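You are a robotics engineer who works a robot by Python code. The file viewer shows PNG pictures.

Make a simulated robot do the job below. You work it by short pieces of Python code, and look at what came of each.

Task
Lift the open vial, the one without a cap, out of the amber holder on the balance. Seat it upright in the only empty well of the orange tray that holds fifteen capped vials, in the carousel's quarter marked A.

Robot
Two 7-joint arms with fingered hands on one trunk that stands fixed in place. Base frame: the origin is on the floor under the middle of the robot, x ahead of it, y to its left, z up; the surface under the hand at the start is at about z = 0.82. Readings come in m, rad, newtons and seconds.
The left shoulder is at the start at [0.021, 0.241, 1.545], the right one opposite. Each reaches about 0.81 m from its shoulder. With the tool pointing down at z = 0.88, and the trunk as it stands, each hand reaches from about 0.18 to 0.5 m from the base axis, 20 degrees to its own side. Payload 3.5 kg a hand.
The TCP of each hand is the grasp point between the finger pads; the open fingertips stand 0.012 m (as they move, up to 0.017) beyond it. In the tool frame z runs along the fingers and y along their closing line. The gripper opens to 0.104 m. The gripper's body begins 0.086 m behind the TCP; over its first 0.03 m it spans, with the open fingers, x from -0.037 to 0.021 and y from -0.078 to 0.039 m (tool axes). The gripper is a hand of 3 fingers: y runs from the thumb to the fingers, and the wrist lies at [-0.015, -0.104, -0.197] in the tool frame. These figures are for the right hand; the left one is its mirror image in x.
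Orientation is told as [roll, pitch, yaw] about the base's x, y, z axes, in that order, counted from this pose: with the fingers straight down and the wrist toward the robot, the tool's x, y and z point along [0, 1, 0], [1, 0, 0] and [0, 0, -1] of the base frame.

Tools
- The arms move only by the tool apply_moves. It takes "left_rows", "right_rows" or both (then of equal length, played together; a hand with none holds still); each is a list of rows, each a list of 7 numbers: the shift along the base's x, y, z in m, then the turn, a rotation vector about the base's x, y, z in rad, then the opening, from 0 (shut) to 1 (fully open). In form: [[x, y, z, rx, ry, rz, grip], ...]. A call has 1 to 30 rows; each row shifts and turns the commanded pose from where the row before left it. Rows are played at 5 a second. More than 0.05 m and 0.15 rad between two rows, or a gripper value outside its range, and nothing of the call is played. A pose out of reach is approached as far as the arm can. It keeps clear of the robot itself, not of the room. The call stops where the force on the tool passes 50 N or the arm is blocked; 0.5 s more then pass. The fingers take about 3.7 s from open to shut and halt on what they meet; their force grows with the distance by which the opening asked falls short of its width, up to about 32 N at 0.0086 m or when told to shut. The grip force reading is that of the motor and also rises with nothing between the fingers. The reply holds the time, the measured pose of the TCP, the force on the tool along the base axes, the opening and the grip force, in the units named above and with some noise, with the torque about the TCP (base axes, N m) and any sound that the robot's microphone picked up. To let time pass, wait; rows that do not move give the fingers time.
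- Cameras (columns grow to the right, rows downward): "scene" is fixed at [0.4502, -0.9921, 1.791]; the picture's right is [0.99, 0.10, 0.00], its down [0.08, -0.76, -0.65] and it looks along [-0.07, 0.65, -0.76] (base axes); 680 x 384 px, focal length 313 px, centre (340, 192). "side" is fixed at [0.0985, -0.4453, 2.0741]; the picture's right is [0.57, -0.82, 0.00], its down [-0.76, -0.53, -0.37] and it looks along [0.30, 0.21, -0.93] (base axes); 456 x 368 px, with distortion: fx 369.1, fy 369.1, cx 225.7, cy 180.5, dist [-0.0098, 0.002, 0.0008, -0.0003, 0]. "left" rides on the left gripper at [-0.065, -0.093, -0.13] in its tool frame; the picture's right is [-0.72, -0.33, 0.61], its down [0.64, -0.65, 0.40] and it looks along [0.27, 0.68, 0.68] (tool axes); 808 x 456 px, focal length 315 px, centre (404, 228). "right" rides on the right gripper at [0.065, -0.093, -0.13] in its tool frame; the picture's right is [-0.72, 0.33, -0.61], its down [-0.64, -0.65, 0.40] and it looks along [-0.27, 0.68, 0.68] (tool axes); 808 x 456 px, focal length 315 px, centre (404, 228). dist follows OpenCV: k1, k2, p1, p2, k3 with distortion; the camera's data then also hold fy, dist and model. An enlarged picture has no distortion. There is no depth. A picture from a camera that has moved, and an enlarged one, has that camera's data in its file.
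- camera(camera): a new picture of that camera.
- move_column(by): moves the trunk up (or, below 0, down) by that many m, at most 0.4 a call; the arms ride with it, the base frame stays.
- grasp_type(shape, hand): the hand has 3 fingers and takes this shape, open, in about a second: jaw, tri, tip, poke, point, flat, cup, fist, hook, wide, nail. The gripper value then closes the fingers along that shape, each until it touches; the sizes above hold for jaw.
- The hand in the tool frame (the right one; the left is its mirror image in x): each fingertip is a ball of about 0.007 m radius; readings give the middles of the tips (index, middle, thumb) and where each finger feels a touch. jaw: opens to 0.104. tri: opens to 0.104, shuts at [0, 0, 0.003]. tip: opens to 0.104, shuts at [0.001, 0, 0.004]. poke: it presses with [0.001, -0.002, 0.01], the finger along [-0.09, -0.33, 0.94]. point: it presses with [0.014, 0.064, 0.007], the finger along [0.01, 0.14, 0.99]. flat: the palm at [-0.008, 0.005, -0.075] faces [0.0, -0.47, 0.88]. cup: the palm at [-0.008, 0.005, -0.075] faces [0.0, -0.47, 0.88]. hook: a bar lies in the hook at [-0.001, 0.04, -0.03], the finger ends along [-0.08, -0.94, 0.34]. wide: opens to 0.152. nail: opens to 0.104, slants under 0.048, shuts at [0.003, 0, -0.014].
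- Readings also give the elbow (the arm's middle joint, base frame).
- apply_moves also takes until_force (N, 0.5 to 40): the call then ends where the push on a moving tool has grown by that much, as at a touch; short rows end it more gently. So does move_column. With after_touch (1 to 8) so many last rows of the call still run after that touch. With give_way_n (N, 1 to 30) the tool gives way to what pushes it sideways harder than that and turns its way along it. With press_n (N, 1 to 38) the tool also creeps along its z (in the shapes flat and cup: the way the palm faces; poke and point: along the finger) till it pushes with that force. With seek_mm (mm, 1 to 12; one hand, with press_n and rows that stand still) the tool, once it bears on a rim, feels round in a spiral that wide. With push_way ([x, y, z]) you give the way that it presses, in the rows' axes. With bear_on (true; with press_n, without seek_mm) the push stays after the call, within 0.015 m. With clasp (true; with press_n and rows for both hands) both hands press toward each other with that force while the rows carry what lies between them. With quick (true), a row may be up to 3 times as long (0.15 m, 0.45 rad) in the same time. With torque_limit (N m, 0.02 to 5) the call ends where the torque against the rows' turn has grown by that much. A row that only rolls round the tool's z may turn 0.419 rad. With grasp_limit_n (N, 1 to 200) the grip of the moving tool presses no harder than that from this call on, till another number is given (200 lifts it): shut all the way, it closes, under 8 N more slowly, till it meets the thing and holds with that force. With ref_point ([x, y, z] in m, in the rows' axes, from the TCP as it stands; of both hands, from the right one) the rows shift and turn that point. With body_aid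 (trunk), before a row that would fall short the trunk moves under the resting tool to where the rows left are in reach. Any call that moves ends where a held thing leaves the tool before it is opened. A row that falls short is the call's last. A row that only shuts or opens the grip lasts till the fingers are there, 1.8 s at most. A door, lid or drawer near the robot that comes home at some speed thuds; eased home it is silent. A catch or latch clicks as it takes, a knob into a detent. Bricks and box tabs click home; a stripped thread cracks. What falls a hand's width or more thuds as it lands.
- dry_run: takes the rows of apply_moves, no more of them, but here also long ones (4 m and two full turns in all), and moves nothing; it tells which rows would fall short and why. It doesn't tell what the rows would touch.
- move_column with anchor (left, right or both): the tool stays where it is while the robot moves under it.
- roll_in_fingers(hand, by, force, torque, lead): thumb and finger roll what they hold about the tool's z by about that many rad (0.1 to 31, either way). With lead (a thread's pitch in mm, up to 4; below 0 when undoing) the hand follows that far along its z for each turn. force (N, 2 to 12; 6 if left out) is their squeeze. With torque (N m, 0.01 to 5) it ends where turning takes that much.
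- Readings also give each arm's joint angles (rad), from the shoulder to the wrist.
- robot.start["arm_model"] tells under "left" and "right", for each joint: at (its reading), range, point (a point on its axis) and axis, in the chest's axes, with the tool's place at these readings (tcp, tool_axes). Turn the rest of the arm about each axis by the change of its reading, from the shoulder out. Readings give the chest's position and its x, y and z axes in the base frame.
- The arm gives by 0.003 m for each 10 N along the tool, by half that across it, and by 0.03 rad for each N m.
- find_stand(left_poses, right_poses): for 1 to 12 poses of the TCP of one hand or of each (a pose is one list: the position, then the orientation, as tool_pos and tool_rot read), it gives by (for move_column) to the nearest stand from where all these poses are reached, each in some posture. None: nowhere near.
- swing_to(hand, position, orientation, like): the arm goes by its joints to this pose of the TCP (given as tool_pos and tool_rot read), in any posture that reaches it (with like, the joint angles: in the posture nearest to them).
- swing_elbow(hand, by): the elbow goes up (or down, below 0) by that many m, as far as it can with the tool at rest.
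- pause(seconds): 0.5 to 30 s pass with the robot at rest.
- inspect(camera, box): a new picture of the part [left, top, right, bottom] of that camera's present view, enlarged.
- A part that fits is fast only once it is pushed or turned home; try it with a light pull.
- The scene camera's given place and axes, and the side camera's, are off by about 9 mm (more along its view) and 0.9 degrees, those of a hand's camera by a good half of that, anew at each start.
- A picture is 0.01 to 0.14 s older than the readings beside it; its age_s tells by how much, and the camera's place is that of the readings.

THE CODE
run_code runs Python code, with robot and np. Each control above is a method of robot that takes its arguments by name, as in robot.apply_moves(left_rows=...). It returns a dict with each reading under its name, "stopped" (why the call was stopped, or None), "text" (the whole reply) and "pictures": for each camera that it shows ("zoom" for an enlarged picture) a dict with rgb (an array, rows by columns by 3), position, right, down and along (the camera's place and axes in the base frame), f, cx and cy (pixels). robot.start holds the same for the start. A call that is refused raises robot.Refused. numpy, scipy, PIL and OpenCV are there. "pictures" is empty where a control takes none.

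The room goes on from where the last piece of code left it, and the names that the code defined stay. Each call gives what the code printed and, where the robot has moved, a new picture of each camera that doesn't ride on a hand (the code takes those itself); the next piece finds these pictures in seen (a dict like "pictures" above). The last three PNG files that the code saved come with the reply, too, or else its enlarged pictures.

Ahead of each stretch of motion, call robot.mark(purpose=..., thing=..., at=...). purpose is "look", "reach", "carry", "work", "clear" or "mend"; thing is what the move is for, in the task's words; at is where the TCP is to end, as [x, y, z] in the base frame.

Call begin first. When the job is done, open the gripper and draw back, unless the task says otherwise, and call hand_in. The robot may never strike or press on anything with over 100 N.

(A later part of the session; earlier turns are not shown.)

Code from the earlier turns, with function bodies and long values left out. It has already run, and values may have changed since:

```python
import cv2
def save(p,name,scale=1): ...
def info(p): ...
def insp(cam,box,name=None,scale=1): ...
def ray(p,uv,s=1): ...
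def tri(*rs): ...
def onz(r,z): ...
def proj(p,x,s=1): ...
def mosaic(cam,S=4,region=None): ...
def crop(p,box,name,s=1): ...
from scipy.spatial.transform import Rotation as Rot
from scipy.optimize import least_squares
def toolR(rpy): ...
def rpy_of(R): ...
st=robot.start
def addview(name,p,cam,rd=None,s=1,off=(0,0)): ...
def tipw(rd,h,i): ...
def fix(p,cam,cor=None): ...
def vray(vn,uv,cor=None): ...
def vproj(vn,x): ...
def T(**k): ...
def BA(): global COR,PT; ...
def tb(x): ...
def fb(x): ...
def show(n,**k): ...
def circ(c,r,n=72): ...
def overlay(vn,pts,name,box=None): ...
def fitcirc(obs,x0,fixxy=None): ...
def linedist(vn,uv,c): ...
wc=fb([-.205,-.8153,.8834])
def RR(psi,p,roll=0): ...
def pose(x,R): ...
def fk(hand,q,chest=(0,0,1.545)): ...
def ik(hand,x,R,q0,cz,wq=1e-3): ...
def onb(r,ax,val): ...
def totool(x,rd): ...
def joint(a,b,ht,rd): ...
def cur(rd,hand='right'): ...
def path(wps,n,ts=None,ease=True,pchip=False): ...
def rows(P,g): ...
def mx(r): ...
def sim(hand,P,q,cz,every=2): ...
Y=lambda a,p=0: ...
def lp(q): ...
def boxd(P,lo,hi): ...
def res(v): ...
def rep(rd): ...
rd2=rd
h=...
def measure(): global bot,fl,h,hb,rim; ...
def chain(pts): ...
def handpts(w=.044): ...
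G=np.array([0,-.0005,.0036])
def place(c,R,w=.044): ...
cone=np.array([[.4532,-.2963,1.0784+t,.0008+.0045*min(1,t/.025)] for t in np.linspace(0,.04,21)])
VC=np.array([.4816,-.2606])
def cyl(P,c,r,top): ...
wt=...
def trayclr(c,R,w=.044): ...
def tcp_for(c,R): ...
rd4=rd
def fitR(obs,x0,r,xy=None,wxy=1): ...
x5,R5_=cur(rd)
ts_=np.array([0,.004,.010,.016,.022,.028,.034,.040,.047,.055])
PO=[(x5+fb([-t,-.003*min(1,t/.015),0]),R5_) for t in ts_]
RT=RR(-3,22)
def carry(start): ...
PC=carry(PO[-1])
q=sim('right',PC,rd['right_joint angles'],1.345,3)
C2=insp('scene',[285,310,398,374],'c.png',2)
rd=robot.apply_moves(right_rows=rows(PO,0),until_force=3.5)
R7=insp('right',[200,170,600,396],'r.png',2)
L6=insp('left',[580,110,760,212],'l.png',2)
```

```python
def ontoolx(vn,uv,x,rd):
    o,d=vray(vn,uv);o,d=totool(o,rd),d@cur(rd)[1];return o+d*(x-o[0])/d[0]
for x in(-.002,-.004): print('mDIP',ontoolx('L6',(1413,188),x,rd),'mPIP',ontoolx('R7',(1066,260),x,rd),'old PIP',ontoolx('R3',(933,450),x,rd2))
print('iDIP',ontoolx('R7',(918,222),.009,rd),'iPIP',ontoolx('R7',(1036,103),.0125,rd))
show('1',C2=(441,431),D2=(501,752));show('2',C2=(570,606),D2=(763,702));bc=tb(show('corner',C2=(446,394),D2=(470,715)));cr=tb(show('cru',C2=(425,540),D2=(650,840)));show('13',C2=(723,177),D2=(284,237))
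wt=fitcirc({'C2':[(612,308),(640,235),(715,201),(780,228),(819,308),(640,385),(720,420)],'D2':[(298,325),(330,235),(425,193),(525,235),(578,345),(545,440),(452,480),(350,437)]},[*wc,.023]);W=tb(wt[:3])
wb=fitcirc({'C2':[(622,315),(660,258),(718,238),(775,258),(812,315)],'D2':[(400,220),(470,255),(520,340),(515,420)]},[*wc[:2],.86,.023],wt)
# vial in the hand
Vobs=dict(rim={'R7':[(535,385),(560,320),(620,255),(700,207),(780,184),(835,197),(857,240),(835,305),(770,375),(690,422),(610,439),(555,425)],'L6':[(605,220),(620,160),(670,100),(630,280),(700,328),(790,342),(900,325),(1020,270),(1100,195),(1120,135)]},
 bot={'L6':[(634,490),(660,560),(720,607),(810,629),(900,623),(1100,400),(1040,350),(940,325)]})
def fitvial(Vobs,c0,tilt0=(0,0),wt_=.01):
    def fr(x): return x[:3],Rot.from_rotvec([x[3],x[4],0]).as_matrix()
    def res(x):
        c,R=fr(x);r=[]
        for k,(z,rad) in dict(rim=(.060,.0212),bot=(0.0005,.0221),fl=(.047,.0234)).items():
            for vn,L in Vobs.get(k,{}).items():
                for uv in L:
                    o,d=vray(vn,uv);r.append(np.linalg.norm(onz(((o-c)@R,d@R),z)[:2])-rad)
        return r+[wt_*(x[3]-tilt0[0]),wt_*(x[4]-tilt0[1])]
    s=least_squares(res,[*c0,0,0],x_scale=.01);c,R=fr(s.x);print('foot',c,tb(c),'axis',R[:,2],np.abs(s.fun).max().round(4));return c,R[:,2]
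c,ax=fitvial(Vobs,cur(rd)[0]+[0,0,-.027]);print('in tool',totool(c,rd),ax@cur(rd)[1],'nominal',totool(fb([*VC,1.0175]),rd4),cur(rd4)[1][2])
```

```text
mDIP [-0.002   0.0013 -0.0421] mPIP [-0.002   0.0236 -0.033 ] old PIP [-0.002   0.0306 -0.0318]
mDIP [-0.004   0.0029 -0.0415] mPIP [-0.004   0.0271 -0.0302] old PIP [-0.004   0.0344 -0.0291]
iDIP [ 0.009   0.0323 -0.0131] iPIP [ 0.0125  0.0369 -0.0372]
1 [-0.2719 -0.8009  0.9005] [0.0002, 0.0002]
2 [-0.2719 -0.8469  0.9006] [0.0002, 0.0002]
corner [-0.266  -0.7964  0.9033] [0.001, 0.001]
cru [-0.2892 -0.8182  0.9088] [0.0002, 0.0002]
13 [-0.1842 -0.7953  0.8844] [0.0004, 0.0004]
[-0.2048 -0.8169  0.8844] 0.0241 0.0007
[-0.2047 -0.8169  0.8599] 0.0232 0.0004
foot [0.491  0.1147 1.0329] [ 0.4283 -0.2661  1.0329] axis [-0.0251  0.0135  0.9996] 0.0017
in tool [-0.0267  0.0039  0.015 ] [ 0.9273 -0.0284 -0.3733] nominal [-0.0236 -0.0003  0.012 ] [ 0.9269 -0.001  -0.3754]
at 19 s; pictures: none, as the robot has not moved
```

```python
for uv,x in [((790,400),-.016),((823,420),-.015),((755,420),-.015),((828,500),-.012),((757,500),-.012),((792,546),-.020)]: print(uv,ontoolx('H1',uv,x,st))
def ontooly(vn,uv,y,rd):
    o,d=vray(vn,uv);o,d=totool(o,rd),d@cur(rd)[1];return o+d*(y-o[1])/d[1]
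for uv in [(755,576),(790,556),(830,530),(700,603),(620,600)]: print(uv,ontooly('H2',uv,.031,rd2))
def handpts(w=.044):
    d=(w-.044)/2
    return np.vstack([chain([(0,.029+d,.0043,.007),(.0015,.035+.7*d,-.013,.0085),(.004,.039+.5*d,-.036,.009),(.012,.028,-.077,.011)]),
     chain([(.0007,-.030-d,.003,.0078),(.0005,-.040-.7*d,-.017,.009),(0,-.047,-.05,.012),(0,-.04,-.1,.018)]),
     chain([(-.016,.028,-.077,.011),(-.011,.028+.8*d,-.030,.009),(-.010,.003,-.041,.008),(-.009,-.002,-.059,.007)]),
     chain([(-.023,.024,-.092,.014),(-.023,-.03,-.13,.015)])])
bc=np.array([-.2662,-.7968,.9006])
for p in (22,25,28,31,34,37,40):
    o=[]
    for psi in (0,-4,-7,-10):
        for z in np.arange(.94,.885,-.0005):
            c=trayclr([*wt[:2],z],RR(psi,p),.042)
            if min(c['blue'],c['cru'],c['tray'])<.002: break
        o.append((psi,round(float(z+.0005),4),min(('blue','cru','tray'),key=c.get),round(float(c['nb']),4)))
    print(p,o)
```

```text
(790, 400) [-0.016   0.0341 -0.0775]
(823, 420) [-0.015   0.0421 -0.0708]
(755, 420) [-0.015   0.0255 -0.0695]
(828, 500) [-0.012   0.0436 -0.0415]
(757, 500) [-0.012   0.0257 -0.04  ]
(792, 546) [-0.02    0.0353 -0.0324]
(755, 576) [-0.0241  0.031  -0.0632]
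(790, 556) [-0.0265  0.031  -0.0375]
(830, 530) [-0.028   0.031  -0.0075]
(700, 603) [-0.0189  0.031  -0.1024]
(620, 600) [ 0.0032  0.031  -0.1607]
22 [(0, 0.9045, 'blue', 0.0054), (-4, 0.9035, 'blue', 0.0035), (-7, 0.902, 'blue', 0.002), (-10, 0.898, 'blue', 0.0007)]
25 [(0, 0.9015, 'blue', 0.0054), (-4, 0.901, 'blue', 0.0034), (-7, 0.8995, 'blue', 0.002), (-10, 0.8955, 'blue', 0.0006)]
28 [(0, 0.8985, 'blue', 0.0053), (-4, 0.898, 'blue', 0.0034), (-7, 0.8965, 'blue', 0.002), (-10, 0.894, 'tray', 0.0006)]
31 [(0, 0.8955, 'blue', 0.0053), (-4, 0.895, 'blue', 0.0033), (-7, 0.894, 'tray', 0.0019), (-10, 0.894, 'tray', 0.0005)]
34 [(0, 0.894, 'tray', 0.0052), (-4, 0.894, 'tray', 0.0033), (-7, 0.894, 'tray', 0.0019), (-10, 0.894, 'tray', 0.0005)]
37 [(0, 0.894, 'tray', 0.0052), (-4, 0.894, 'tray', 0.0032), (-7, 0.894, 'tray', 0.0018), (-10, 0.894, 'tray', 0.0004)]
40 [(0, 0.894, 'tray', 0.0051), (-4, 0.894, 'tray', 0.0032), (-7, 0.894, 'tray', 0.0018), (-10, 0.894, 'tray', 0.0004)]
at 19 s; pictures: none, as the robot has not moved
```

```python
RT=RR(-1,22)
PC=path([cur(rd),(fb([.36,-.274,1.072]),RR(67,22)),(fb([.305,-.33,1.09]),RR(67,22)),(fb([.24,-.46,1.105]),RR(58,22)),(fb([.05,-.68,1.095]),RR(30,22)),(tcp_for([*wt[:2],1.056],RT),RT)],27)
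rc=rows(PC,0);print(mx(rc));t_=robot.dry_run(right_rows=rc)['text'];print(t_)
assert t_.startswith('every row')
robot.mark(purpose='carry',thing='open vial',at=[float(a) for a in tcp_for([*wt[:2],.956],RT)])
rd=robot.apply_moves(right_rows=rc);rep(rd);rd7=rd
R8=insp('right',[200,170,600,396],'r0.png',2);addview('R8',R8,'right',rd,s=2)
if rd['stopped'] is None and rd['right_grip_width']>.03 and np.linalg.norm(cur(rd)[0]-PC[-1][0])<.006:
    rd=robot.move_column(by=-0.1);rep(rd)
rd8=rd
R9=insp('right',[200,200,600,426],'r.png',2);addview('R9',R9,'right',rd,s=2)
C3=insp('scene',[285,300,398,364],'a.png',2);addview('C3',C3,'scene',s=2)
D3=insp('side',[325,250,401,311],'b.png',3);addview('D3',D3,'side',s=3)
```

```text
(np.float64(0.0424), np.float64(0.072))
every row is in reach
right fingertips at the last pose, as now bent (base frame): [[0.433, -0.748, 1.056], [0.372, -0.72, 1.071], [0.433, -0.695, 1.056]]
stopped stopped in row 18 (right hand): the held thing left the tool; the commanded pose is now the measured one t 23.1 base [ 0.5075 -0.4897  1.0907] bench [ 0.0126 -0.7051  1.0907] rpy [ 68.3    0.23 -64.57]
   left_tool_pos [0.3235, 0.3036, 1.2953]
   left_force [-0.3, 0.2, -0.3]
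   right_force [0.4, 0.1, 0.4]
   right_ft_torque [0.01, -0.01, 0.03]
   right_grip_width 0.0175
   right_grasp_force 0.1
   right_shape tip
   right_fingertips [[-0.0003, 0.0151, 0.0036], [-0.0087, -0.0039, -0.0476], [-0.0004, -0.0169, 0.0029]]
   right_joint angles [-0.267, 1.059, 0.075, 1.831, -0.079, -0.457, 2.534]
   right_elbow [0.02, -0.5053, 1.1963]
   right joints allow a turn about the tool's z of [2.967, -6.283]
   chest position [0.0153, -0.0004, 1.3447]
at 25 s; pictures: scene, side, r.png, a.png, b.png
```

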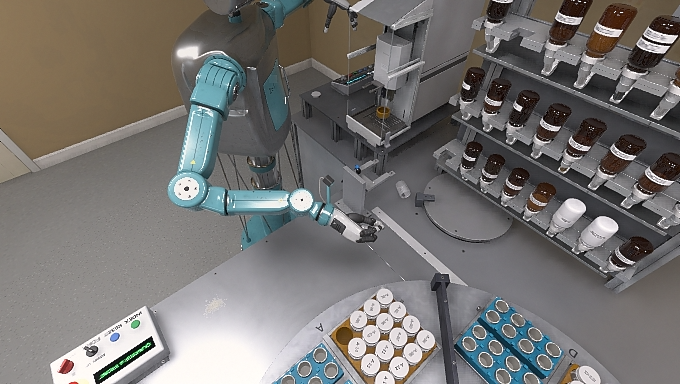

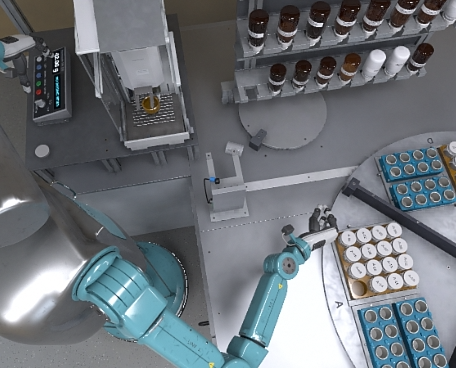

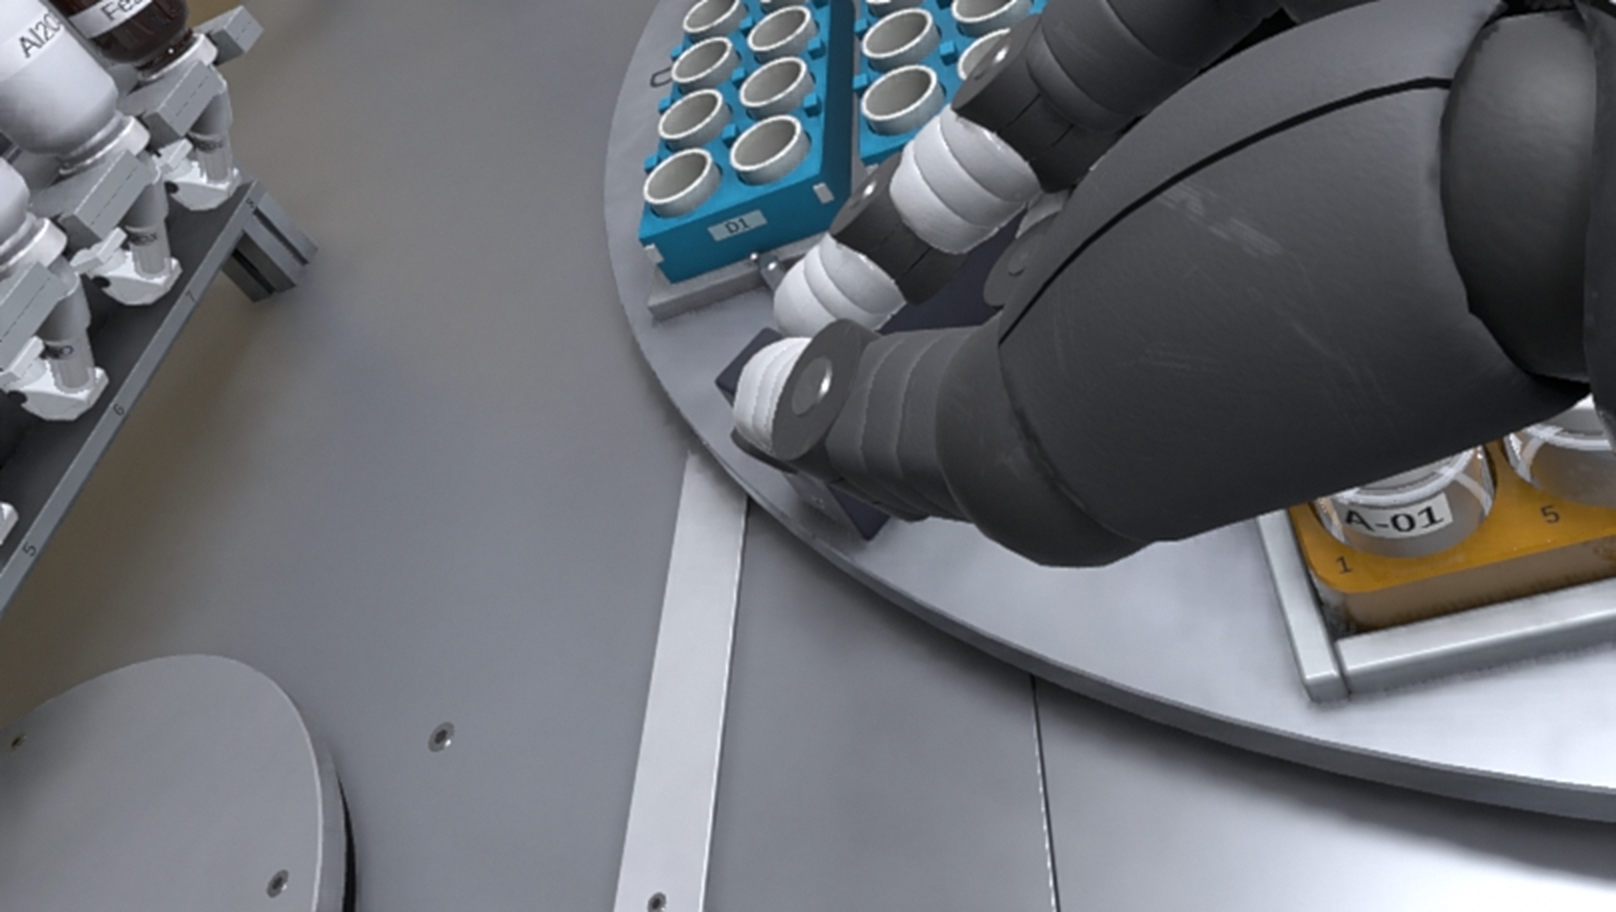

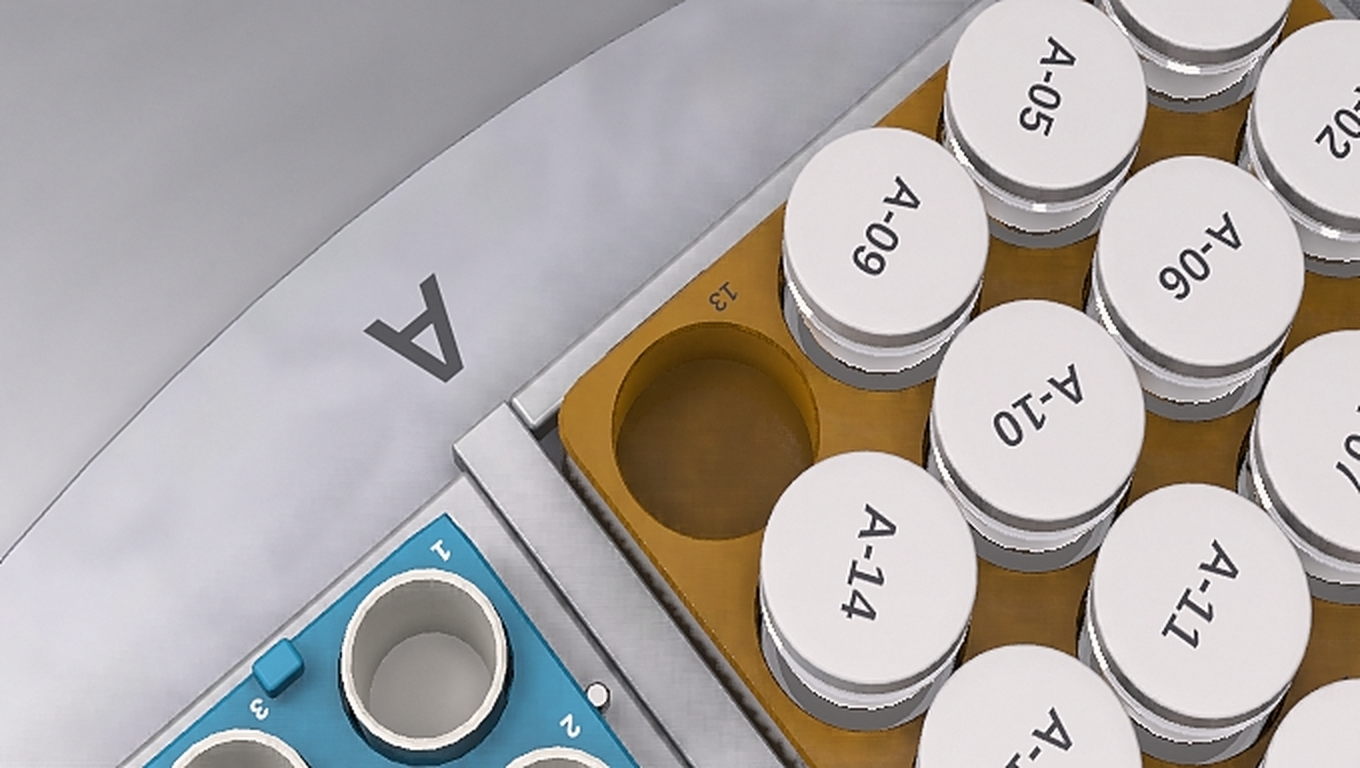

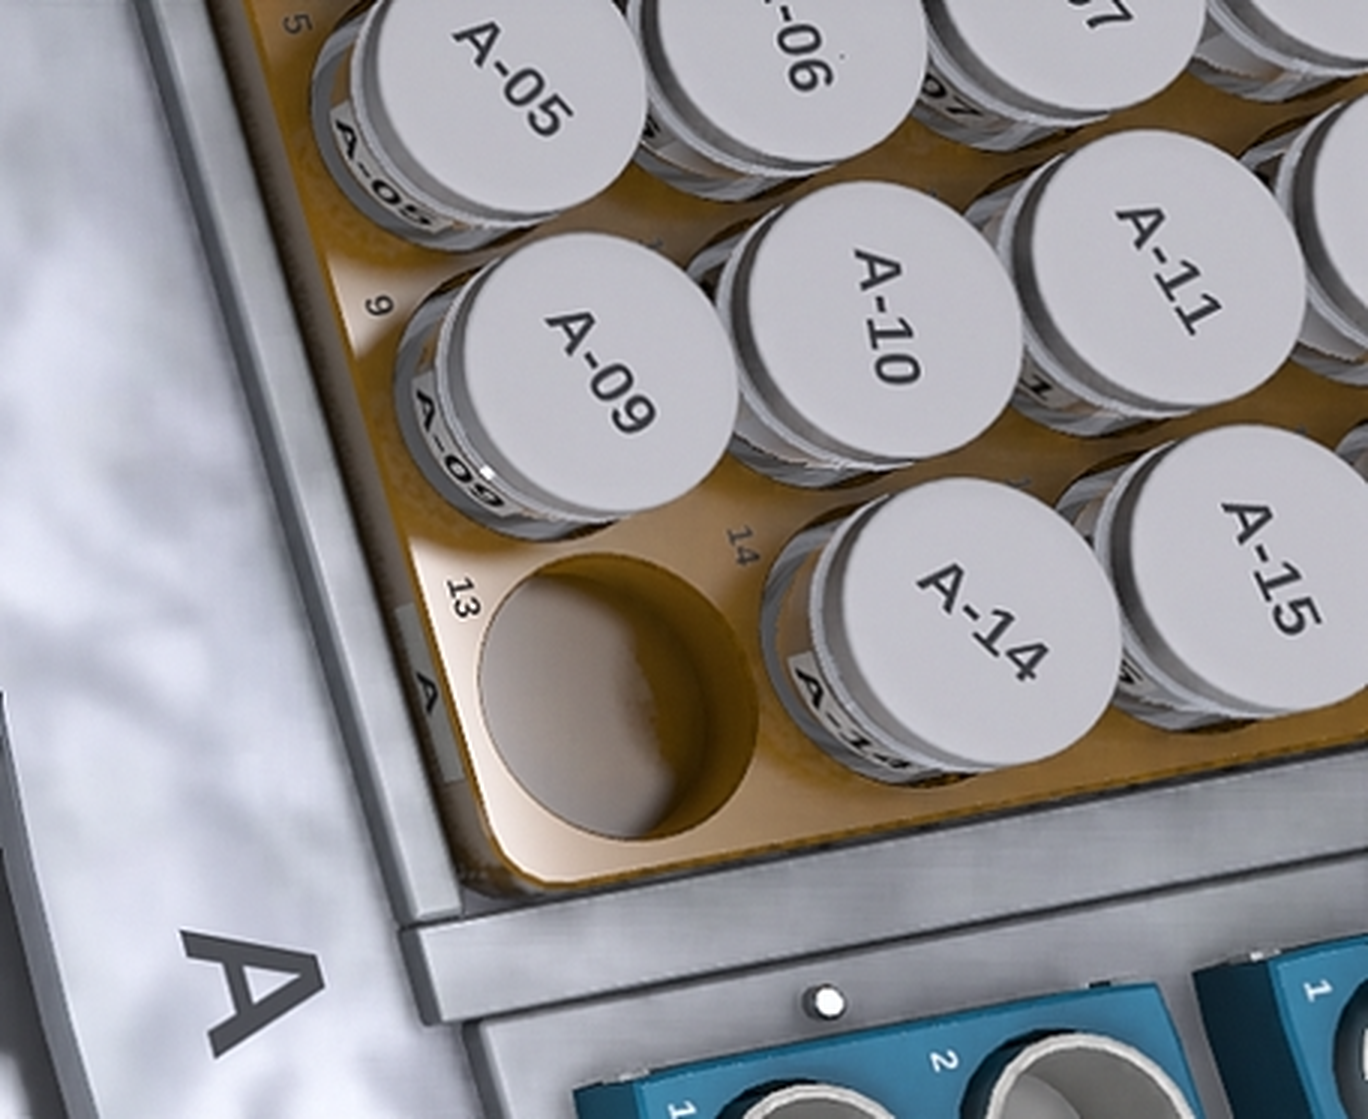

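```python
print(rd7['text'])
E1=insp('scene',[346,155,459,219],'a.png',2);addview('E1',E1,'scene',s=2)
E2=insp('side',[196,118,272,179],'b.png',3);addview('E2',E2,'side',s=3)
```

```text
clock: 23.1
left_tool_pos: [0.3235, 0.3036, 1.2953]
left_tool_rot: [-0.003, 0.001, 0.312]
left_force: [-0.3, 0.2, -0.3]
left_ft_torque: [-0.01, -0.03, -0.05]
left_grip_width: 0.1037
left_grasp_force: 0.0
left_shape: jaw
left_fingertips: [[-0.006, 0.0582, 0.0031], [0.0112, 0.0588, 0.0039], [-0.0003, -0.0589, 0.0017]]
left_joint angles: [1.531, 1.248, -0.737, 2.487, 1.482, -1.997, 1.375]
left_elbow: [0.1507, 0.5216, 1.3562]
right_tool_pos: [0.5075, -0.4897, 1.0907]
right_tool_rot: [1.192, 0.004, -1.127]
right_force: [0.4, 0.1, 0.4]
right_ft_torque: [0.01, -0.01, 0.03]
right_grip_width: 0.0175
right_grasp_force: 0.1
right_shape: tip
right_fingertips: [[-0.0003, 0.0151, 0.0036], [-0.0087, -0.0039, -0.0476], [-0.0004, -0.0169, 0.0029]]
right_joint angles: [-0.267, 1.059, 0.075, 1.831, -0.079, -0.457, 2.534]
right_elbow: [0.02, -0.5053, 1.1963]
right joints allow a turn about the tool's z of: [2.967, -6.283]
trunk travel left (down, up): [-0.439, 0.315]
chest position: [0.0153, -0.0004, 1.3447]
chest axes: [[0.9991, -0.0001, -0.0435], [0.0, 1.0, -0.0001], [0.0435, 0.0001, 0.9991]]
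heard: thud, thud
stopped in row 18 (right hand): the held thing left the tool; the commanded pose is now the measured one
at 25 s; pictures: a.png, b.png
```

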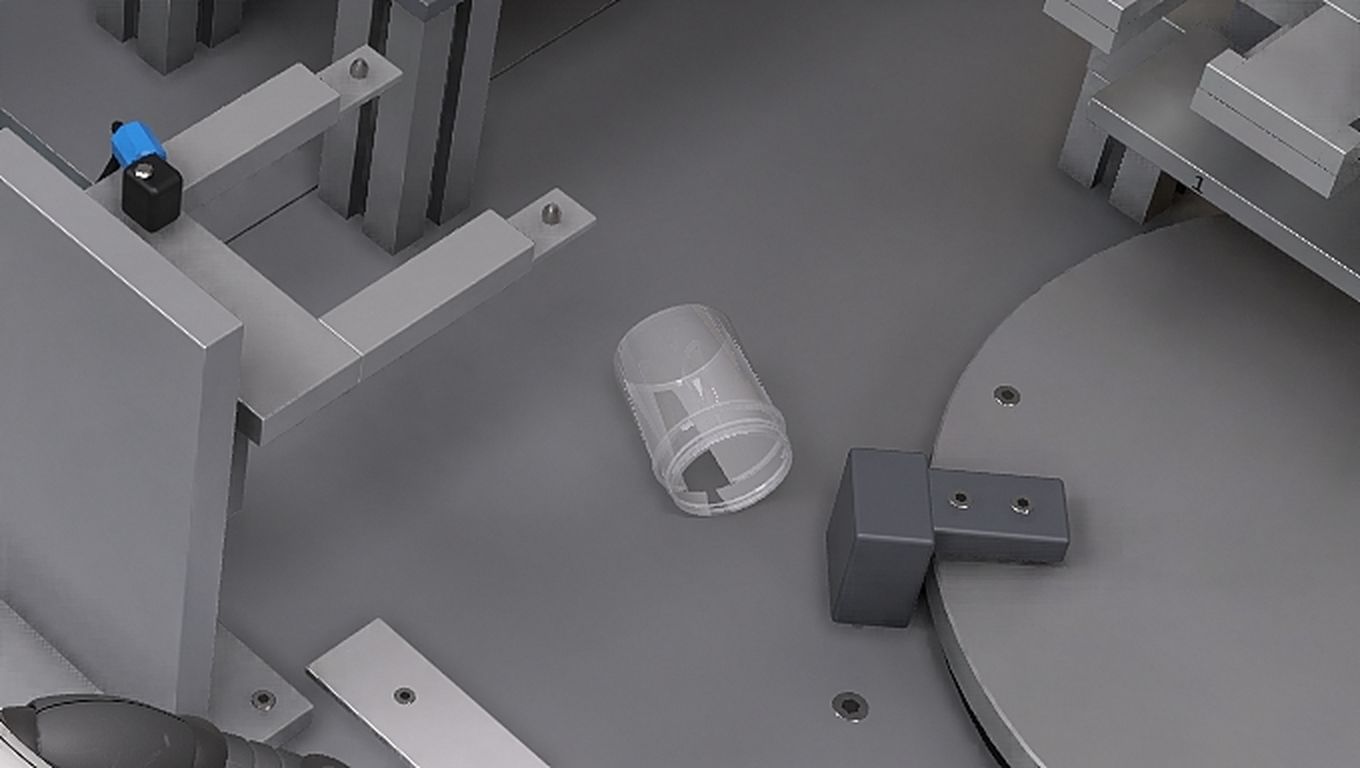

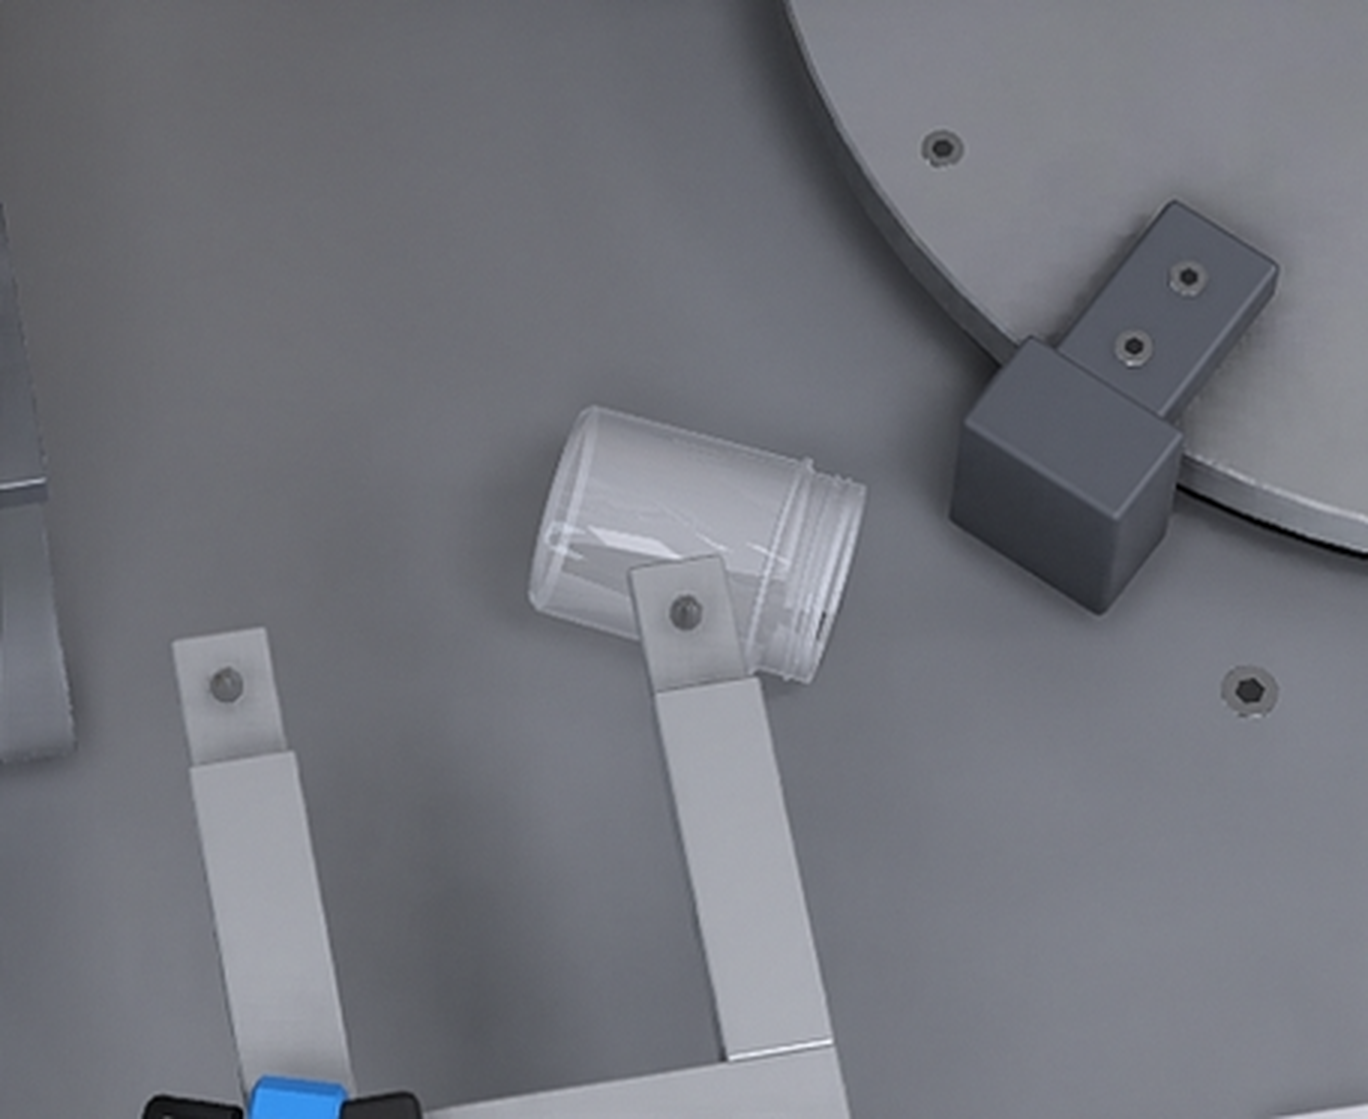

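```python
vb=show('vial bottom',E1=(669,345),E2=(563,508));vm=show('vial mouth',E1=(729,471),E2=(835,585));print(vb,vm,np.linalg.norm(vm-vb),np.degrees(np.arctan2(*(vm-vb)[1::-1])))
for n,a,b in [('blk NW',(850,449),(965,422)),('blk NE',(929,453),(1031,336)),('blk SW',(856,536),(1116,516)),('blk SE',(933,541),(1183,433)),('prong tipR',(597,217),(722,554)),('prong tipL',(556,187),(627,568)),('prong stepR',(533,242),(758,677)),('prong rootR',(360,357),(832,1041)),('Lprong tipR',(403,73),(266,628))]:
    print('   base',show(n,E1=a,E2=b))
show('rack corner',sc=(748,618),sd=(556,397));show('rack2 corner',sc=(820,402),sd=(578,212))
for uv in [(0,443),(250,187),(488,0)]: print('car',onz(vray('C2',uv),.852))
show('A',C2=(446,260),D2=(143,610))
cc=fitcirc({'C2':[(0,443),(250,187),(488,0)],'C1':[(850,2),(1300,80)],'D1':[(110,0),(45,300),(33,600),(92,1100)]},[.71,-.9,.85,.37]);print(cc)
```

```text
vial bottom [ 0.3746 -0.5013  0.8449] [0.0, 0.0]
vial mouth [ 0.3479 -0.5536  0.8441] [0.0, 0.0]
[ 0.6194 -0.0896  0.8449] [ 0.6375 -0.1454  0.8441] 0.05867918806690644 -72.01361863257877
blk NW [ 0.3688 -0.5837  0.8667] [0.0001, 0.0001]
   base [ 0.6735 -0.1519  0.8667]
blk NE [ 0.3868 -0.6013  0.8666] [0.0007, 0.0007]
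   base [ 0.6987 -0.1517  0.8666]
blk SW [ 0.3425 -0.6097  0.866 ] [0.0004, 0.0004]
   base [ 0.6733 -0.1889  0.866 ]
blk SE [ 0.359  -0.6272  0.8667] [0.0002, 0.0002]
   base [ 0.6973 -0.1897  0.8667]
prong tipR [ 0.2979 -0.517   0.9695] [0.0, 0.0]
   base [ 0.5762 -0.1549  0.9695]
prong tipL [ 0.2983 -0.4991  0.9688] [0.0, 0.0]
   base [ 0.5639 -0.142   0.9688]
prong stepR [ 0.2673 -0.5177  0.9789] [0.0002, 0.0002]
   base [ 0.5551 -0.177   0.9789]
prong rootR [ 0.1947 -0.5174  0.9773] [0.0005, 0.0005]
   base [ 0.5036 -0.2282  0.9773]
Lprong tipR [ 0.2976 -0.4312  0.9691] [0.0001, 0.0001]
   base [ 0.5154 -0.0945  0.9691]
rack corner [ 0.4755 -0.5608  0.9886] [0.0028, 0.0028]
rack2 corner [ 0.4685 -0.5673  1.2307] [0.0042, 0.0042]
car [ 0.2674 -0.7582  0.852 ]
car [ 0.3162 -0.6952  0.852 ]
car [ 0.3686 -0.6443  0.852 ]
A [-0.2408 -0.7612  0.8572] [0.0015, 0.0015]
[-0.2413 -1.2536  0.8533] 0.5386 0.0014
[ 0.7158 -1.057   0.8533  0.5386]
at 25 s; pictures: none, as the robot has not moved
```

```python
def jawpts(w):
    e=w/2+.007
    return np.vstack([chain([(.006,e,.004,.007),(.007,.013+.72*e,-.013,.0085),(.008,.044,-.036,.009),(.010,.032,-.077,.011)]),
     chain([(0,-e-.001,.003,.0078),(0,-.019-.7*e,-.017,.009),(0,-.047,-.05,.012),(0,-.04,-.1,.018)]),
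     chain([(-.011,e,.004,.007),(-.012,.021+.75*e,-.013,.0085),(-.013,.058,-.04,.0095),(-.016,.034,-.077,.011)]),
     chain([(-.018,.024,-.092,.016),(-.022,-.03,-.13,.016)]),chain([(.006,.024,-.092,.016),(.004,-.04,-.13,.016)]),
     chain([(-.015,-.075,-.158,.04),(-.015,-.104,-.197,.042),(-.015,-.137,-.241,.058)]),
     chain([(.067,-.108,-.139,.022),(.05,-.095,-.15,.008),(.02,-.085,-.165,.008)])])
GJ=np.array([-.001,-.0005,.0035])
av=(vm-vb);av[2]=0;av/=np.linalg.norm(av);up=np.array([0,0,1.])
def Rpick(p,roll=0):
    p=np.radians(p);z=-av*np.sin(p)-up*np.cos(p);x=up*np.sin(p)-av*np.cos(p)
    return Rot.from_rotvec(-av*np.radians(roll)).as_matrix()@np.c_[x,np.cross(z,x),z]
def env(Pw,r):
    P=tb(Pw)
    return dict(prong=(boxd(P,[.15,-.518,.96],[.299,-.412,.98])-r).min(),stand=(boxd(P,[.13,-.516,.8],[.15,-.408,1.022])-r).min(),block=(boxd(Pw,[.673,-.19,.8],[.74,-.1515,.867])-r).min(),
      table=(Pw[:,2]-.822-r).min(),rack=(boxd(P,[.465,-1.3,.88],[.7,-.53,1.8])-r).min(),bal=(boxd(P,[.345,-.40,.8],[.9,-.15,1.43])-r).min(),car=(cyl(Pw,np.array([.714,-1.05]),.535,.855)-r).min(),car2=(cyl(Pw,np.array([.714,-1.05]),.50,.925)-r).min())
def envh(x,R,w):
    H=jawpts(w);return env(x+H[:,:3]@R.T,H[:,3])
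def f3(d): return {k:round(float(v),3) for k,v in d.items() if v<.06}
for p in (30,35,40,45,50,55):
    for roll in (0,10):
        R=Rpick(p,roll);x=vb+av*.026-R@GJ;j6=x+R@[-.015,-.137,-.241]
        print(p,roll,f3(envh(x,R,.07)),'J6',j6.round(3),[round(float(np.linalg.norm(j6-[.045,-.24,zs])),3) for zs in(1.245,1.195,1.145)],robot.find_stand(right_poses=[pose(x,R)])['text'])
```

```text
30 0 {'prong': 0.0, 'stand': 0.02, 'block': 0.015, 'table': 0.01, 'rack': 0.055} J6 [ 0.539 -0.284  1.05 ] [0.533, 0.517, 0.505] by: -0.3
30 10 {'prong': 0.017, 'stand': 0.057, 'block': 0.01, 'table': 0.003, 'rack': 0.053} J6 [ 0.575 -0.273  1.07 ] [0.559, 0.545, 0.536] by: -0.3
35 0 {'prong': -0.001, 'stand': 0.028, 'block': 0.01, 'table': 0.01, 'rack': 0.057} J6 [ 0.544 -0.301  1.037] [0.544, 0.527, 0.515] by: -0.3
35 10 {'prong': 0.015, 'stand': 0.059, 'block': 0.005, 'table': 0.002, 'rack': 0.055} J6 [ 0.578 -0.29   1.058] [0.567, 0.553, 0.543] by: -0.4
40 0 {'prong': -0.004, 'stand': 0.039, 'block': 0.005, 'table': 0.009, 'rack': 0.058} J6 [ 0.549 -0.316  1.023] [0.556, 0.538, 0.524] by: -0.3
40 10 {'prong': 0.013, 'block': -0.0, 'table': 0.002, 'rack': 0.057} J6 [ 0.581 -0.306  1.044] [0.576, 0.561, 0.549] by: -0.4
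45 0 {'prong': -0.007, 'stand': 0.052, 'block': 0.0, 'table': 0.008, 'rack': 0.06} J6 [ 0.554 -0.33   1.008] [0.569, 0.55, 0.535] by: -0.3
45 10 {'prong': 0.013, 'block': -0.006, 'table': 0.001, 'rack': 0.059} J6 [ 0.583 -0.321  1.029] [0.585, 0.569, 0.556] by: -0.4
50 0 {'prong': -0.004, 'block': -0.005, 'table': 0.008} J6 [ 0.558 -0.343  0.991] [0.582, 0.562, 0.546] by: -0.3
50 10 {'prong': 0.016, 'block': -0.011, 'table': 0.001} J6 [ 0.584 -0.335  1.013] [0.595, 0.577, 0.563] by: -0.4
55 0 {'prong': 0.005, 'block': -0.009, 'table': 0.007} J6 [ 0.562 -0.355  0.974] [0.595, 0.574, 0.556] by: -0.4
55 10 {'prong': 0.021, 'block': -0.014, 'table': 0.0} J6 [ 0.585 -0.347  0.995] [0.605, 0.586, 0.571] by: -0.4
at 25 s; pictures: scene, side
```

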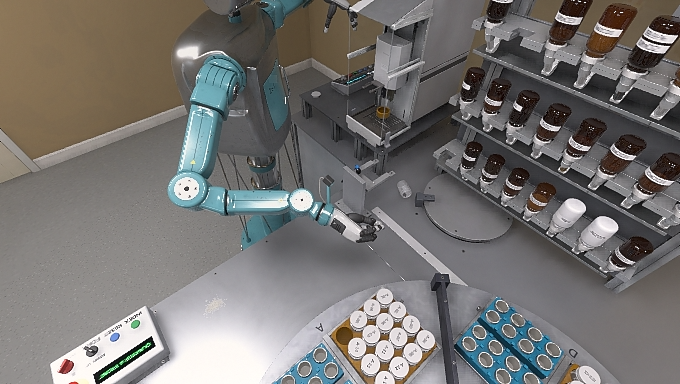

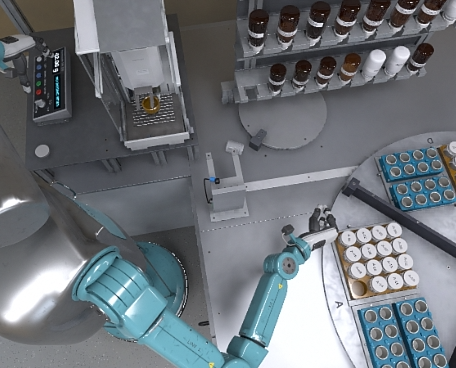

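```python
RP=Rpick(32,12);XP=vb+av*.026+[0,0,.002]-RP@GJ
robot.mark(purpose='mend',thing='open vial',at=[float(a) for a in XP])
rd=robot.move_column(by=-0.15)
rd=robot.grasp_type(shape='jaw',hand='right');rep(rd);print(rd['chest axes'],rd['left_elbow'])
def chest(rd): return np.array(rd['chest position']),np.array(rd['chest axes']).T
def fkw(q,rd):
    c,C=chest(rd);x,R,J,A=fk('right',q,np.zeros(3));return c+C@x,C@R,c+J@C.T,A@C.T
def ikw(x,R,q,rd):
    c,C=chest(rd);return ik('right',C.T@(x-c)+[.001,0,0],C.T@R,np.array(q),0)
def arme(q,rd):
    J=fkw(q,rd)[2];P=np.vstack([np.linspace(J[1],J[3],8),np.linspace(J[4],J[5],10)]);return env(P,np.r_[np.full(8,.065),np.full(10,.05)])
def simw(P,rd,w,q=None,every=1):
    q=np.array(rd['right_joint angles']) if q is None else q
    for i,(x,R) in enumerate(P):
        q,e=ikw(x,R,q,rd)
        if i%every==0 or i==len(P)-1: print(i,round(e,4),q.round(2),x.round(3),'elb',fkw(q,rd)[2][3].round(2),f3(envh(x,R,w)),'ARM',f3(arme(q,rd)))
    return q
print(fkw(rd['right_joint angles'],rd)[0],cur(rd)[0])
def slerp(A,B,t): return Rot.from_rotvec(t*Rot.from_matrix(B@A.T).as_rotvec()).as_matrix()@A
XPP=XP+[0.004,-.012,.055]
PD=path([cur(rd),(np.array([.60,-.32,.965]),slerp(cur(rd)[1],RP,.6)),(np.array([.638,-.19,.95]),RP),(XPP,RP)],18)
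q=simw(PD+[(XP,RP)],rd,.064,every=2)
print(mx(rows(PD,.62)),robot.dry_run(right_rows=rows(PD+[(XP,RP)],.62))['text'])
```

```text
stopped None t 28.6 base [ 0.5087 -0.4904  0.9402] bench [ 0.0129 -0.7065  0.9402] rpy [ 68.07   0.29 -64.69]
   left_tool_pos [0.3439, 0.3061, 1.1279]
   left_force [-0.2, -0.1, 0.5]
   right_force [-0.6, -0.6, 0.0]
   right_ft_torque [0.04, -0.03, -0.03]
   right_grip_width 0.101
   right_grasp_force 0.2
   right_shape jaw
   right_fingertips [[0.0061, 0.0538, 0.0044], [-0.011, 0.0554, 0.0039], [-0.0007, -0.0589, 0.0019]]
   right_joint angles [-0.173, 0.623, 0.429, 1.929, 0.483, -0.548, 1.566]
   right_elbow [0.0211, -0.4245, 0.9585]
   chest position [0.0497, -0.0001, 1.1959]
[[0.9907, 0.0, -0.1362], [0.0, 1.0, 0.0], [0.1362, 0.0, 0.9907]] [0.1831, 0.52, 1.199]
[ 0.5092 -0.4895  0.9409] [ 0.5087 -0.4904  0.9402]
0 0.0 [-0.17  0.62  0.43  1.93  0.48 -0.55  1.57] [ 0.509 -0.49   0.94 ] elb [ 0.02 -0.43  0.96] {'car2': 0.03} ARM {}
2 0.0 [-0.15  0.69  0.38  1.92  0.57 -0.56  1.49] [ 0.52  -0.47   0.943] elb [ 0.03 -0.44  0.97] {'car2': 0.043} ARM {}
4 0.0 [-0.08  0.82  0.26  1.89  0.7  -0.57  1.4 ] [ 0.538 -0.437  0.947] elb [ 0.05 -0.47  0.99] {} ARM {}
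6 0.0 [ 0.1   0.94  0.07  1.83  0.93 -0.62  1.19] [ 0.561 -0.396  0.953] elb [ 0.09 -0.49  1.02] {} ARM {}
8 0.0 [ 0.44  0.94 -0.17  1.69  1.17 -0.8   0.86] [ 0.586 -0.348  0.96 ] elb [ 0.15 -0.48  1.03] {} ARM {}
10 0.0 [ 0.82  0.81 -0.39  1.45  1.31 -1.08  0.52] [ 0.61  -0.299  0.968] elb [ 0.23 -0.45  1.04] {} ARM {}
12 0.0 [ 1.12  0.62 -0.54  1.13  1.33 -1.31  0.25] [ 0.629 -0.25   0.97 ] elb [ 0.29 -0.4   1.07] {} ARM {}
14 0.0 [ 1.25  0.45 -0.64  0.9   1.3  -1.37  0.1 ] [ 0.638 -0.2    0.955] elb [ 0.33 -0.36  1.09] {'prong': 0.047} ARM {}
16 0.0 [ 1.23  0.38 -0.72  0.89  1.3  -1.29  0.13] [ 0.636 -0.156  0.927] elb [ 0.33 -0.34  1.08] {'prong': 0.023, 'block': 0.036} ARM {'stand': 0.029}
18 0.0 [ 1.19  0.35 -0.77  0.92  1.29 -1.21  0.19] [ 0.633 -0.127  0.905] elb [ 0.33 -0.33  1.07] {'prong': 0.017, 'block': 0.029, 'table': 0.059, 'rack': 0.057} ARM {'prong': 0.046, 'stand': 0.004}
19 0.0 [ 1.13  0.3  -0.78  0.82  1.28 -1.11  0.1 ] [ 0.629 -0.115  0.85 ] elb [ 0.33 -0.31  1.05] {'prong': 0.021, 'block': 0.008, 'table': 0.004, 'rack': 0.053} ARM {'prong': 0.004, 'stand': -0.031}
(np.float64(0.0278), np.float64(0.171)) every row is in reach
right fingertips at the last pose, as now bent (base frame): [[0.677, -0.091, 0.838], [0.68, -0.105, 0.829], [0.573, -0.131, 0.86]]
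at 29 s; pictures: scene, side
```

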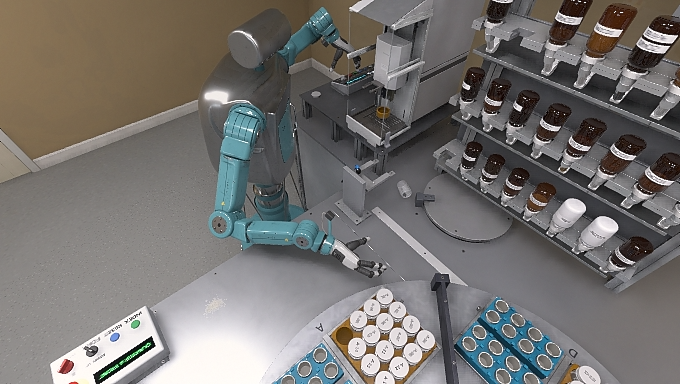

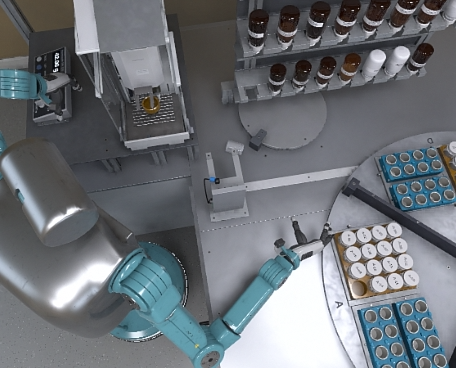

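```python
def ik_elb(x,R,q,rd,ez):
    def res(q_):
        a,b,J,_=fkw(q_,rd);return np.r_[a-x,.3*cv2.Rodrigues(b@R.T)[0].ravel(),J[3][2]-ez]
    return least_squares(res,np.array(q)).x
PD=path([cur(rd),(np.array([.60,-.32,.965]),slerp(cur(rd)[1],RP,.6)),(np.array([.638,-.19,.95]),RP),(XPP,RP)],22)
for ez in (1.13,1.2):
    qe=np.array(rd['right_joint angles'])
    for e in np.linspace(.96,ez,6): qe=ik_elb(*cur(rd),qe,rd,e)
    print(ez);q=simw(PD+[(XP,RP)],rd,.064,q=qe,every=3)
```

```text
1.13
0 0.0 [-0.48  1.22  0.19  1.93 -0.36 -0.5   2.98] [ 0.509 -0.49   0.94 ] elb [ 0.03 -0.53  1.1 ] {'car2': 0.03} ARM {}
3 0.0 [-0.38  1.3   0.09  1.92 -0.28 -0.43  2.89] [ 0.524 -0.464  0.944] elb [ 0.06 -0.53  1.11] {'car2': 0.047} ARM {}
6 0.0 [ 0.08  1.4  -0.35  1.87  0.01 -0.31  2.58] [ 0.548 -0.419  0.95 ] elb [ 0.09 -0.54  1.13] {} ARM {}
9 0.0 [ 0.83  1.33 -0.95  1.75  1.09 -0.32  1.38] [ 0.578 -0.364  0.958] elb [ 0.14 -0.53  1.13] {} ARM {}
12 0.0 [ 1.08  1.06 -0.94  1.48  1.59 -0.75  0.6 ] [ 0.608 -0.304  0.968] elb [ 0.22 -0.49  1.11] {} ARM {}
15 0.0 [ 1.32  0.73 -1.01  1.09  1.65 -1.12  0.24] [ 0.631 -0.243  0.969] elb [ 0.3  -0.42  1.12] {} ARM {}
18 0.0 [ 1.4   0.52 -1.13  0.88  1.68 -1.16  0.11] [ 0.638 -0.183  0.946] elb [ 0.33 -0.37  1.12] {'prong': 0.036, 'block': 0.055} ARM {}
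21 0.0 [ 1.35  0.46 -1.18  0.91  1.64 -1.06  0.19] [ 0.634 -0.136  0.913] elb [ 0.34 -0.35  1.11] {'prong': 0.018, 'block': 0.028} ARM {'stand': 0.039}
23 0.0 [ 1.27  0.38 -1.2   0.82  1.64 -0.95  0.12] [ 0.629 -0.115  0.85 ] elb [ 0.34 -0.33  1.08] {'prong': 0.021, 'block': 0.008, 'table': 0.004, 'rack': 0.053} ARM {'prong': 0.025, 'stand': -0.009}
1.2
0 0.0 [-0.48  1.22  0.19  1.93 -0.36 -0.5   2.98] [ 0.509 -0.49   0.94 ] elb [ 0.03 -0.53  1.1 ] {'car2': 0.03} ARM {}
3 0.0 [-0.38  1.3   0.09  1.92 -0.28 -0.43  2.89] [ 0.524 -0.464  0.944] elb [ 0.06 -0.53  1.11] {'car2': 0.047} ARM {}
6 0.0 [ 0.08  1.4  -0.35  1.87  0.01 -0.31  2.58] [ 0.548 -0.419  0.95 ] elb [ 0.09 -0.54  1.13] {} ARM {}
9 0.0 [ 0.83  1.33 -0.95  1.75  1.09 -0.32  1.38] [ 0.578 -0.364  0.958] elb [ 0.14 -0.53  1.13] {} ARM {}
12 0.0 [ 1.08  1.06 -0.94  1.48  1.59 -0.75  0.6 ] [ 0.608 -0.304  0.968] elb [ 0.22 -0.49  1.11] {} ARM {}
15 0.0 [ 1.32  0.73 -1.01  1.09  1.66 -1.11  0.24] [ 0.631 -0.243  0.969] elb [ 0.3  -0.42  1.12] {} ARM {}
18 0.0 [ 1.4   0.52 -1.13  0.88  1.68 -1.16  0.11] [ 0.638 -0.183  0.946] elb [ 0.33 -0.37  1.12] {'prong': 0.036, 'block': 0.055} ARM {}
21 0.0 [ 1.35  0.46 -1.18  0.91  1.65 -1.06  0.19] [ 0.634 -0.136  0.913] elb [ 0.34 -0.35  1.11] {'prong': 0.018, 'block': 0.028} ARM {'stand': 0.039}
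23 0.0 [ 1.27  0.38 -1.2   0.82  1.64 -0.95  0.12] [ 0.629 -0.115  0.85 ] elb [ 0.34 -0.33  1.08] {'prong': 0.021, 'block': 0.008, 'table': 0.004, 'rack': 0.053} ARM {'prong': 0.025, 'stand': -0.009}
at 29 s; pictures: none, as the robot has not moved
```

```python
XM=np.array([.628,-.235,.975])
PD=path([cur(rd),(np.array([.575,-.365,.965]),slerp(cur(rd)[1],RP,.5)),(XM,RP)],18)
q=simw(PD,rd,.064,every=3)
qe=q
for e in np.linspace(1.07,1.25,8): qe=ik_elb(XM,RP,qe,rd,e)
PE=path([(XM,RP),(np.array([.636,-.175,.945]),RP),(XPP,RP)],6)
simw(PE+[(XP,RP)],rd,.064,q=qe)
r_=rows(PD,.62);t_=robot.dry_run(right_rows=r_)['text'];print(mx(r_),t_)
assert t_.startswith('every row')
rd=robot.apply_moves(right_rows=r_);rep(rd);rd9=rd
R10=robot.camera(camera='right')['pictures']['right'];save(R10,'r.png',2);addview('R10',R10,'right',rd,s=2)
```

```text
0 0.0 [-0.17  0.62  0.43  1.93  0.48 -0.55  1.57] [ 0.509 -0.49   0.94 ] elb [ 0.02 -0.43  0.96] {'car2': 0.03} ARM {}
3 0.0 [-0.15  0.76  0.35  1.91  0.65 -0.55  1.45] [ 0.523 -0.464  0.946] elb [ 0.04 -0.46  0.98] {'car2': 0.047} ARM {}
6 0.0 [-0.01  0.99  0.15  1.84  0.95 -0.55  1.23] [ 0.547 -0.42   0.956] elb [ 0.07 -0.5   1.03] {} ARM {}
9 0.0 [ 0.41  1.02 -0.16  1.69  1.29 -0.77  0.79] [ 0.575 -0.366  0.965] elb [ 0.14 -0.5   1.04] {} ARM {}
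12 0.0 [ 0.84  0.89 -0.45  1.45  1.41 -1.06  0.48] [ 0.599 -0.31   0.971] elb [ 0.22 -0.47  1.06] {} ARM {}
15 0.0 [ 1.16  0.73 -0.71  1.16  1.48 -1.25  0.25] [ 0.617 -0.263  0.974] elb [ 0.28 -0.43  1.09] {} ARM {}
18 0.0 [ 1.31  0.57 -0.78  0.92  1.48 -1.37  0.08] [ 0.628 -0.235  0.975] elb [ 0.32 -0.39  1.11] {} ARM {}
0 0.0 [ 1.95  0.57 -2.36  0.92  2.84 -0.89 -0.27] [ 0.628 -0.235  0.975] elb [ 0.33 -0.39  1.24] {} ARM {}
1 0.0 [ 1.93  0.55 -2.35  0.92  2.84 -0.86 -0.25] [ 0.63  -0.222  0.97 ] elb [ 0.34 -0.38  1.23] {'prong': 0.058} ARM {}
2 0.0 [ 1.91  0.51 -2.35  0.92  2.84 -0.83 -0.23] [ 0.634 -0.201  0.96 ] elb [ 0.34 -0.37  1.23] {'prong': 0.045} ARM {}
3 0.0 [ 1.87  0.47 -2.31  0.92  2.8  -0.79 -0.19] [ 0.636 -0.177  0.946] elb [ 0.35 -0.36  1.22] {'prong': 0.03, 'block': 0.055} ARM {}
4 0.0 [ 1.83  0.43 -2.29  0.92  2.77 -0.74 -0.16] [ 0.636 -0.155  0.93 ] elb [ 0.35 -0.35  1.21] {'prong': 0.021, 'block': 0.039} ARM {}
5 0.0 [ 1.8   0.41 -2.26  0.92  2.74 -0.7  -0.13] [ 0.634 -0.137  0.915] elb [ 0.36 -0.34  1.2 ] {'prong': 0.017, 'block': 0.029} ARM {}
6 0.0 [ 1.78  0.39 -2.26  0.92  2.74 -0.67 -0.12] [ 0.633 -0.127  0.905] elb [ 0.36 -0.33  1.2 ] {'prong': 0.017, 'block': 0.029, 'table': 0.059, 'rack': 0.057} ARM {}
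7 0.0 [ 1.64  0.33 -2.22  0.82  2.74 -0.63 -0.19] [ 0.629 -0.115  0.85 ] elb [ 0.36 -0.32  1.16] {'prong': 0.021, 'block': 0.008, 'table': 0.004, 'rack': 0.053} ARM {'prong': 0.044, 'stand': 0.027}
(np.float64(0.0209), np.float64(0.119)) every row is in reach
right fingertips at the last pose, as now bent (base frame): [[0.676, -0.211, 0.963], [0.679, -0.225, 0.954], [0.572, -0.252, 0.985]]
stopped None t 32.7 base [ 0.6296 -0.2347  0.9747] bench [ 0.2792 -0.6112  0.9747] rpy [32.31 11.97 18.11]
   left_tool_pos [0.344, 0.3061, 1.1277]
   left_force [-0.1, -0.2, 0.3]
   right_force [0.4, 1.1, 0.9]
   right_ft_torque [-0.02, 0.03, 0.02]
   right_grip_width 0.0645
   right_grasp_force 0.0
   right_shape jaw
   right_fingertips [[0.0056, 0.0394, 0.0046], [-0.0109, 0.0403, 0.0044], [0.0001, -0.0411, 0.0029]]
   right_joint angles [1.3, 0.546, -0.723, 0.906, 1.435, -1.396, 0.07]
   right_elbow [0.3239, -0.3812, 1.1068]
   right joints allow a turn about the tool's z of [1.396, -0.349]
   chest position [0.0496, -0.0001, 1.1959]
at 33 s; pictures: scene, side, r.png
```

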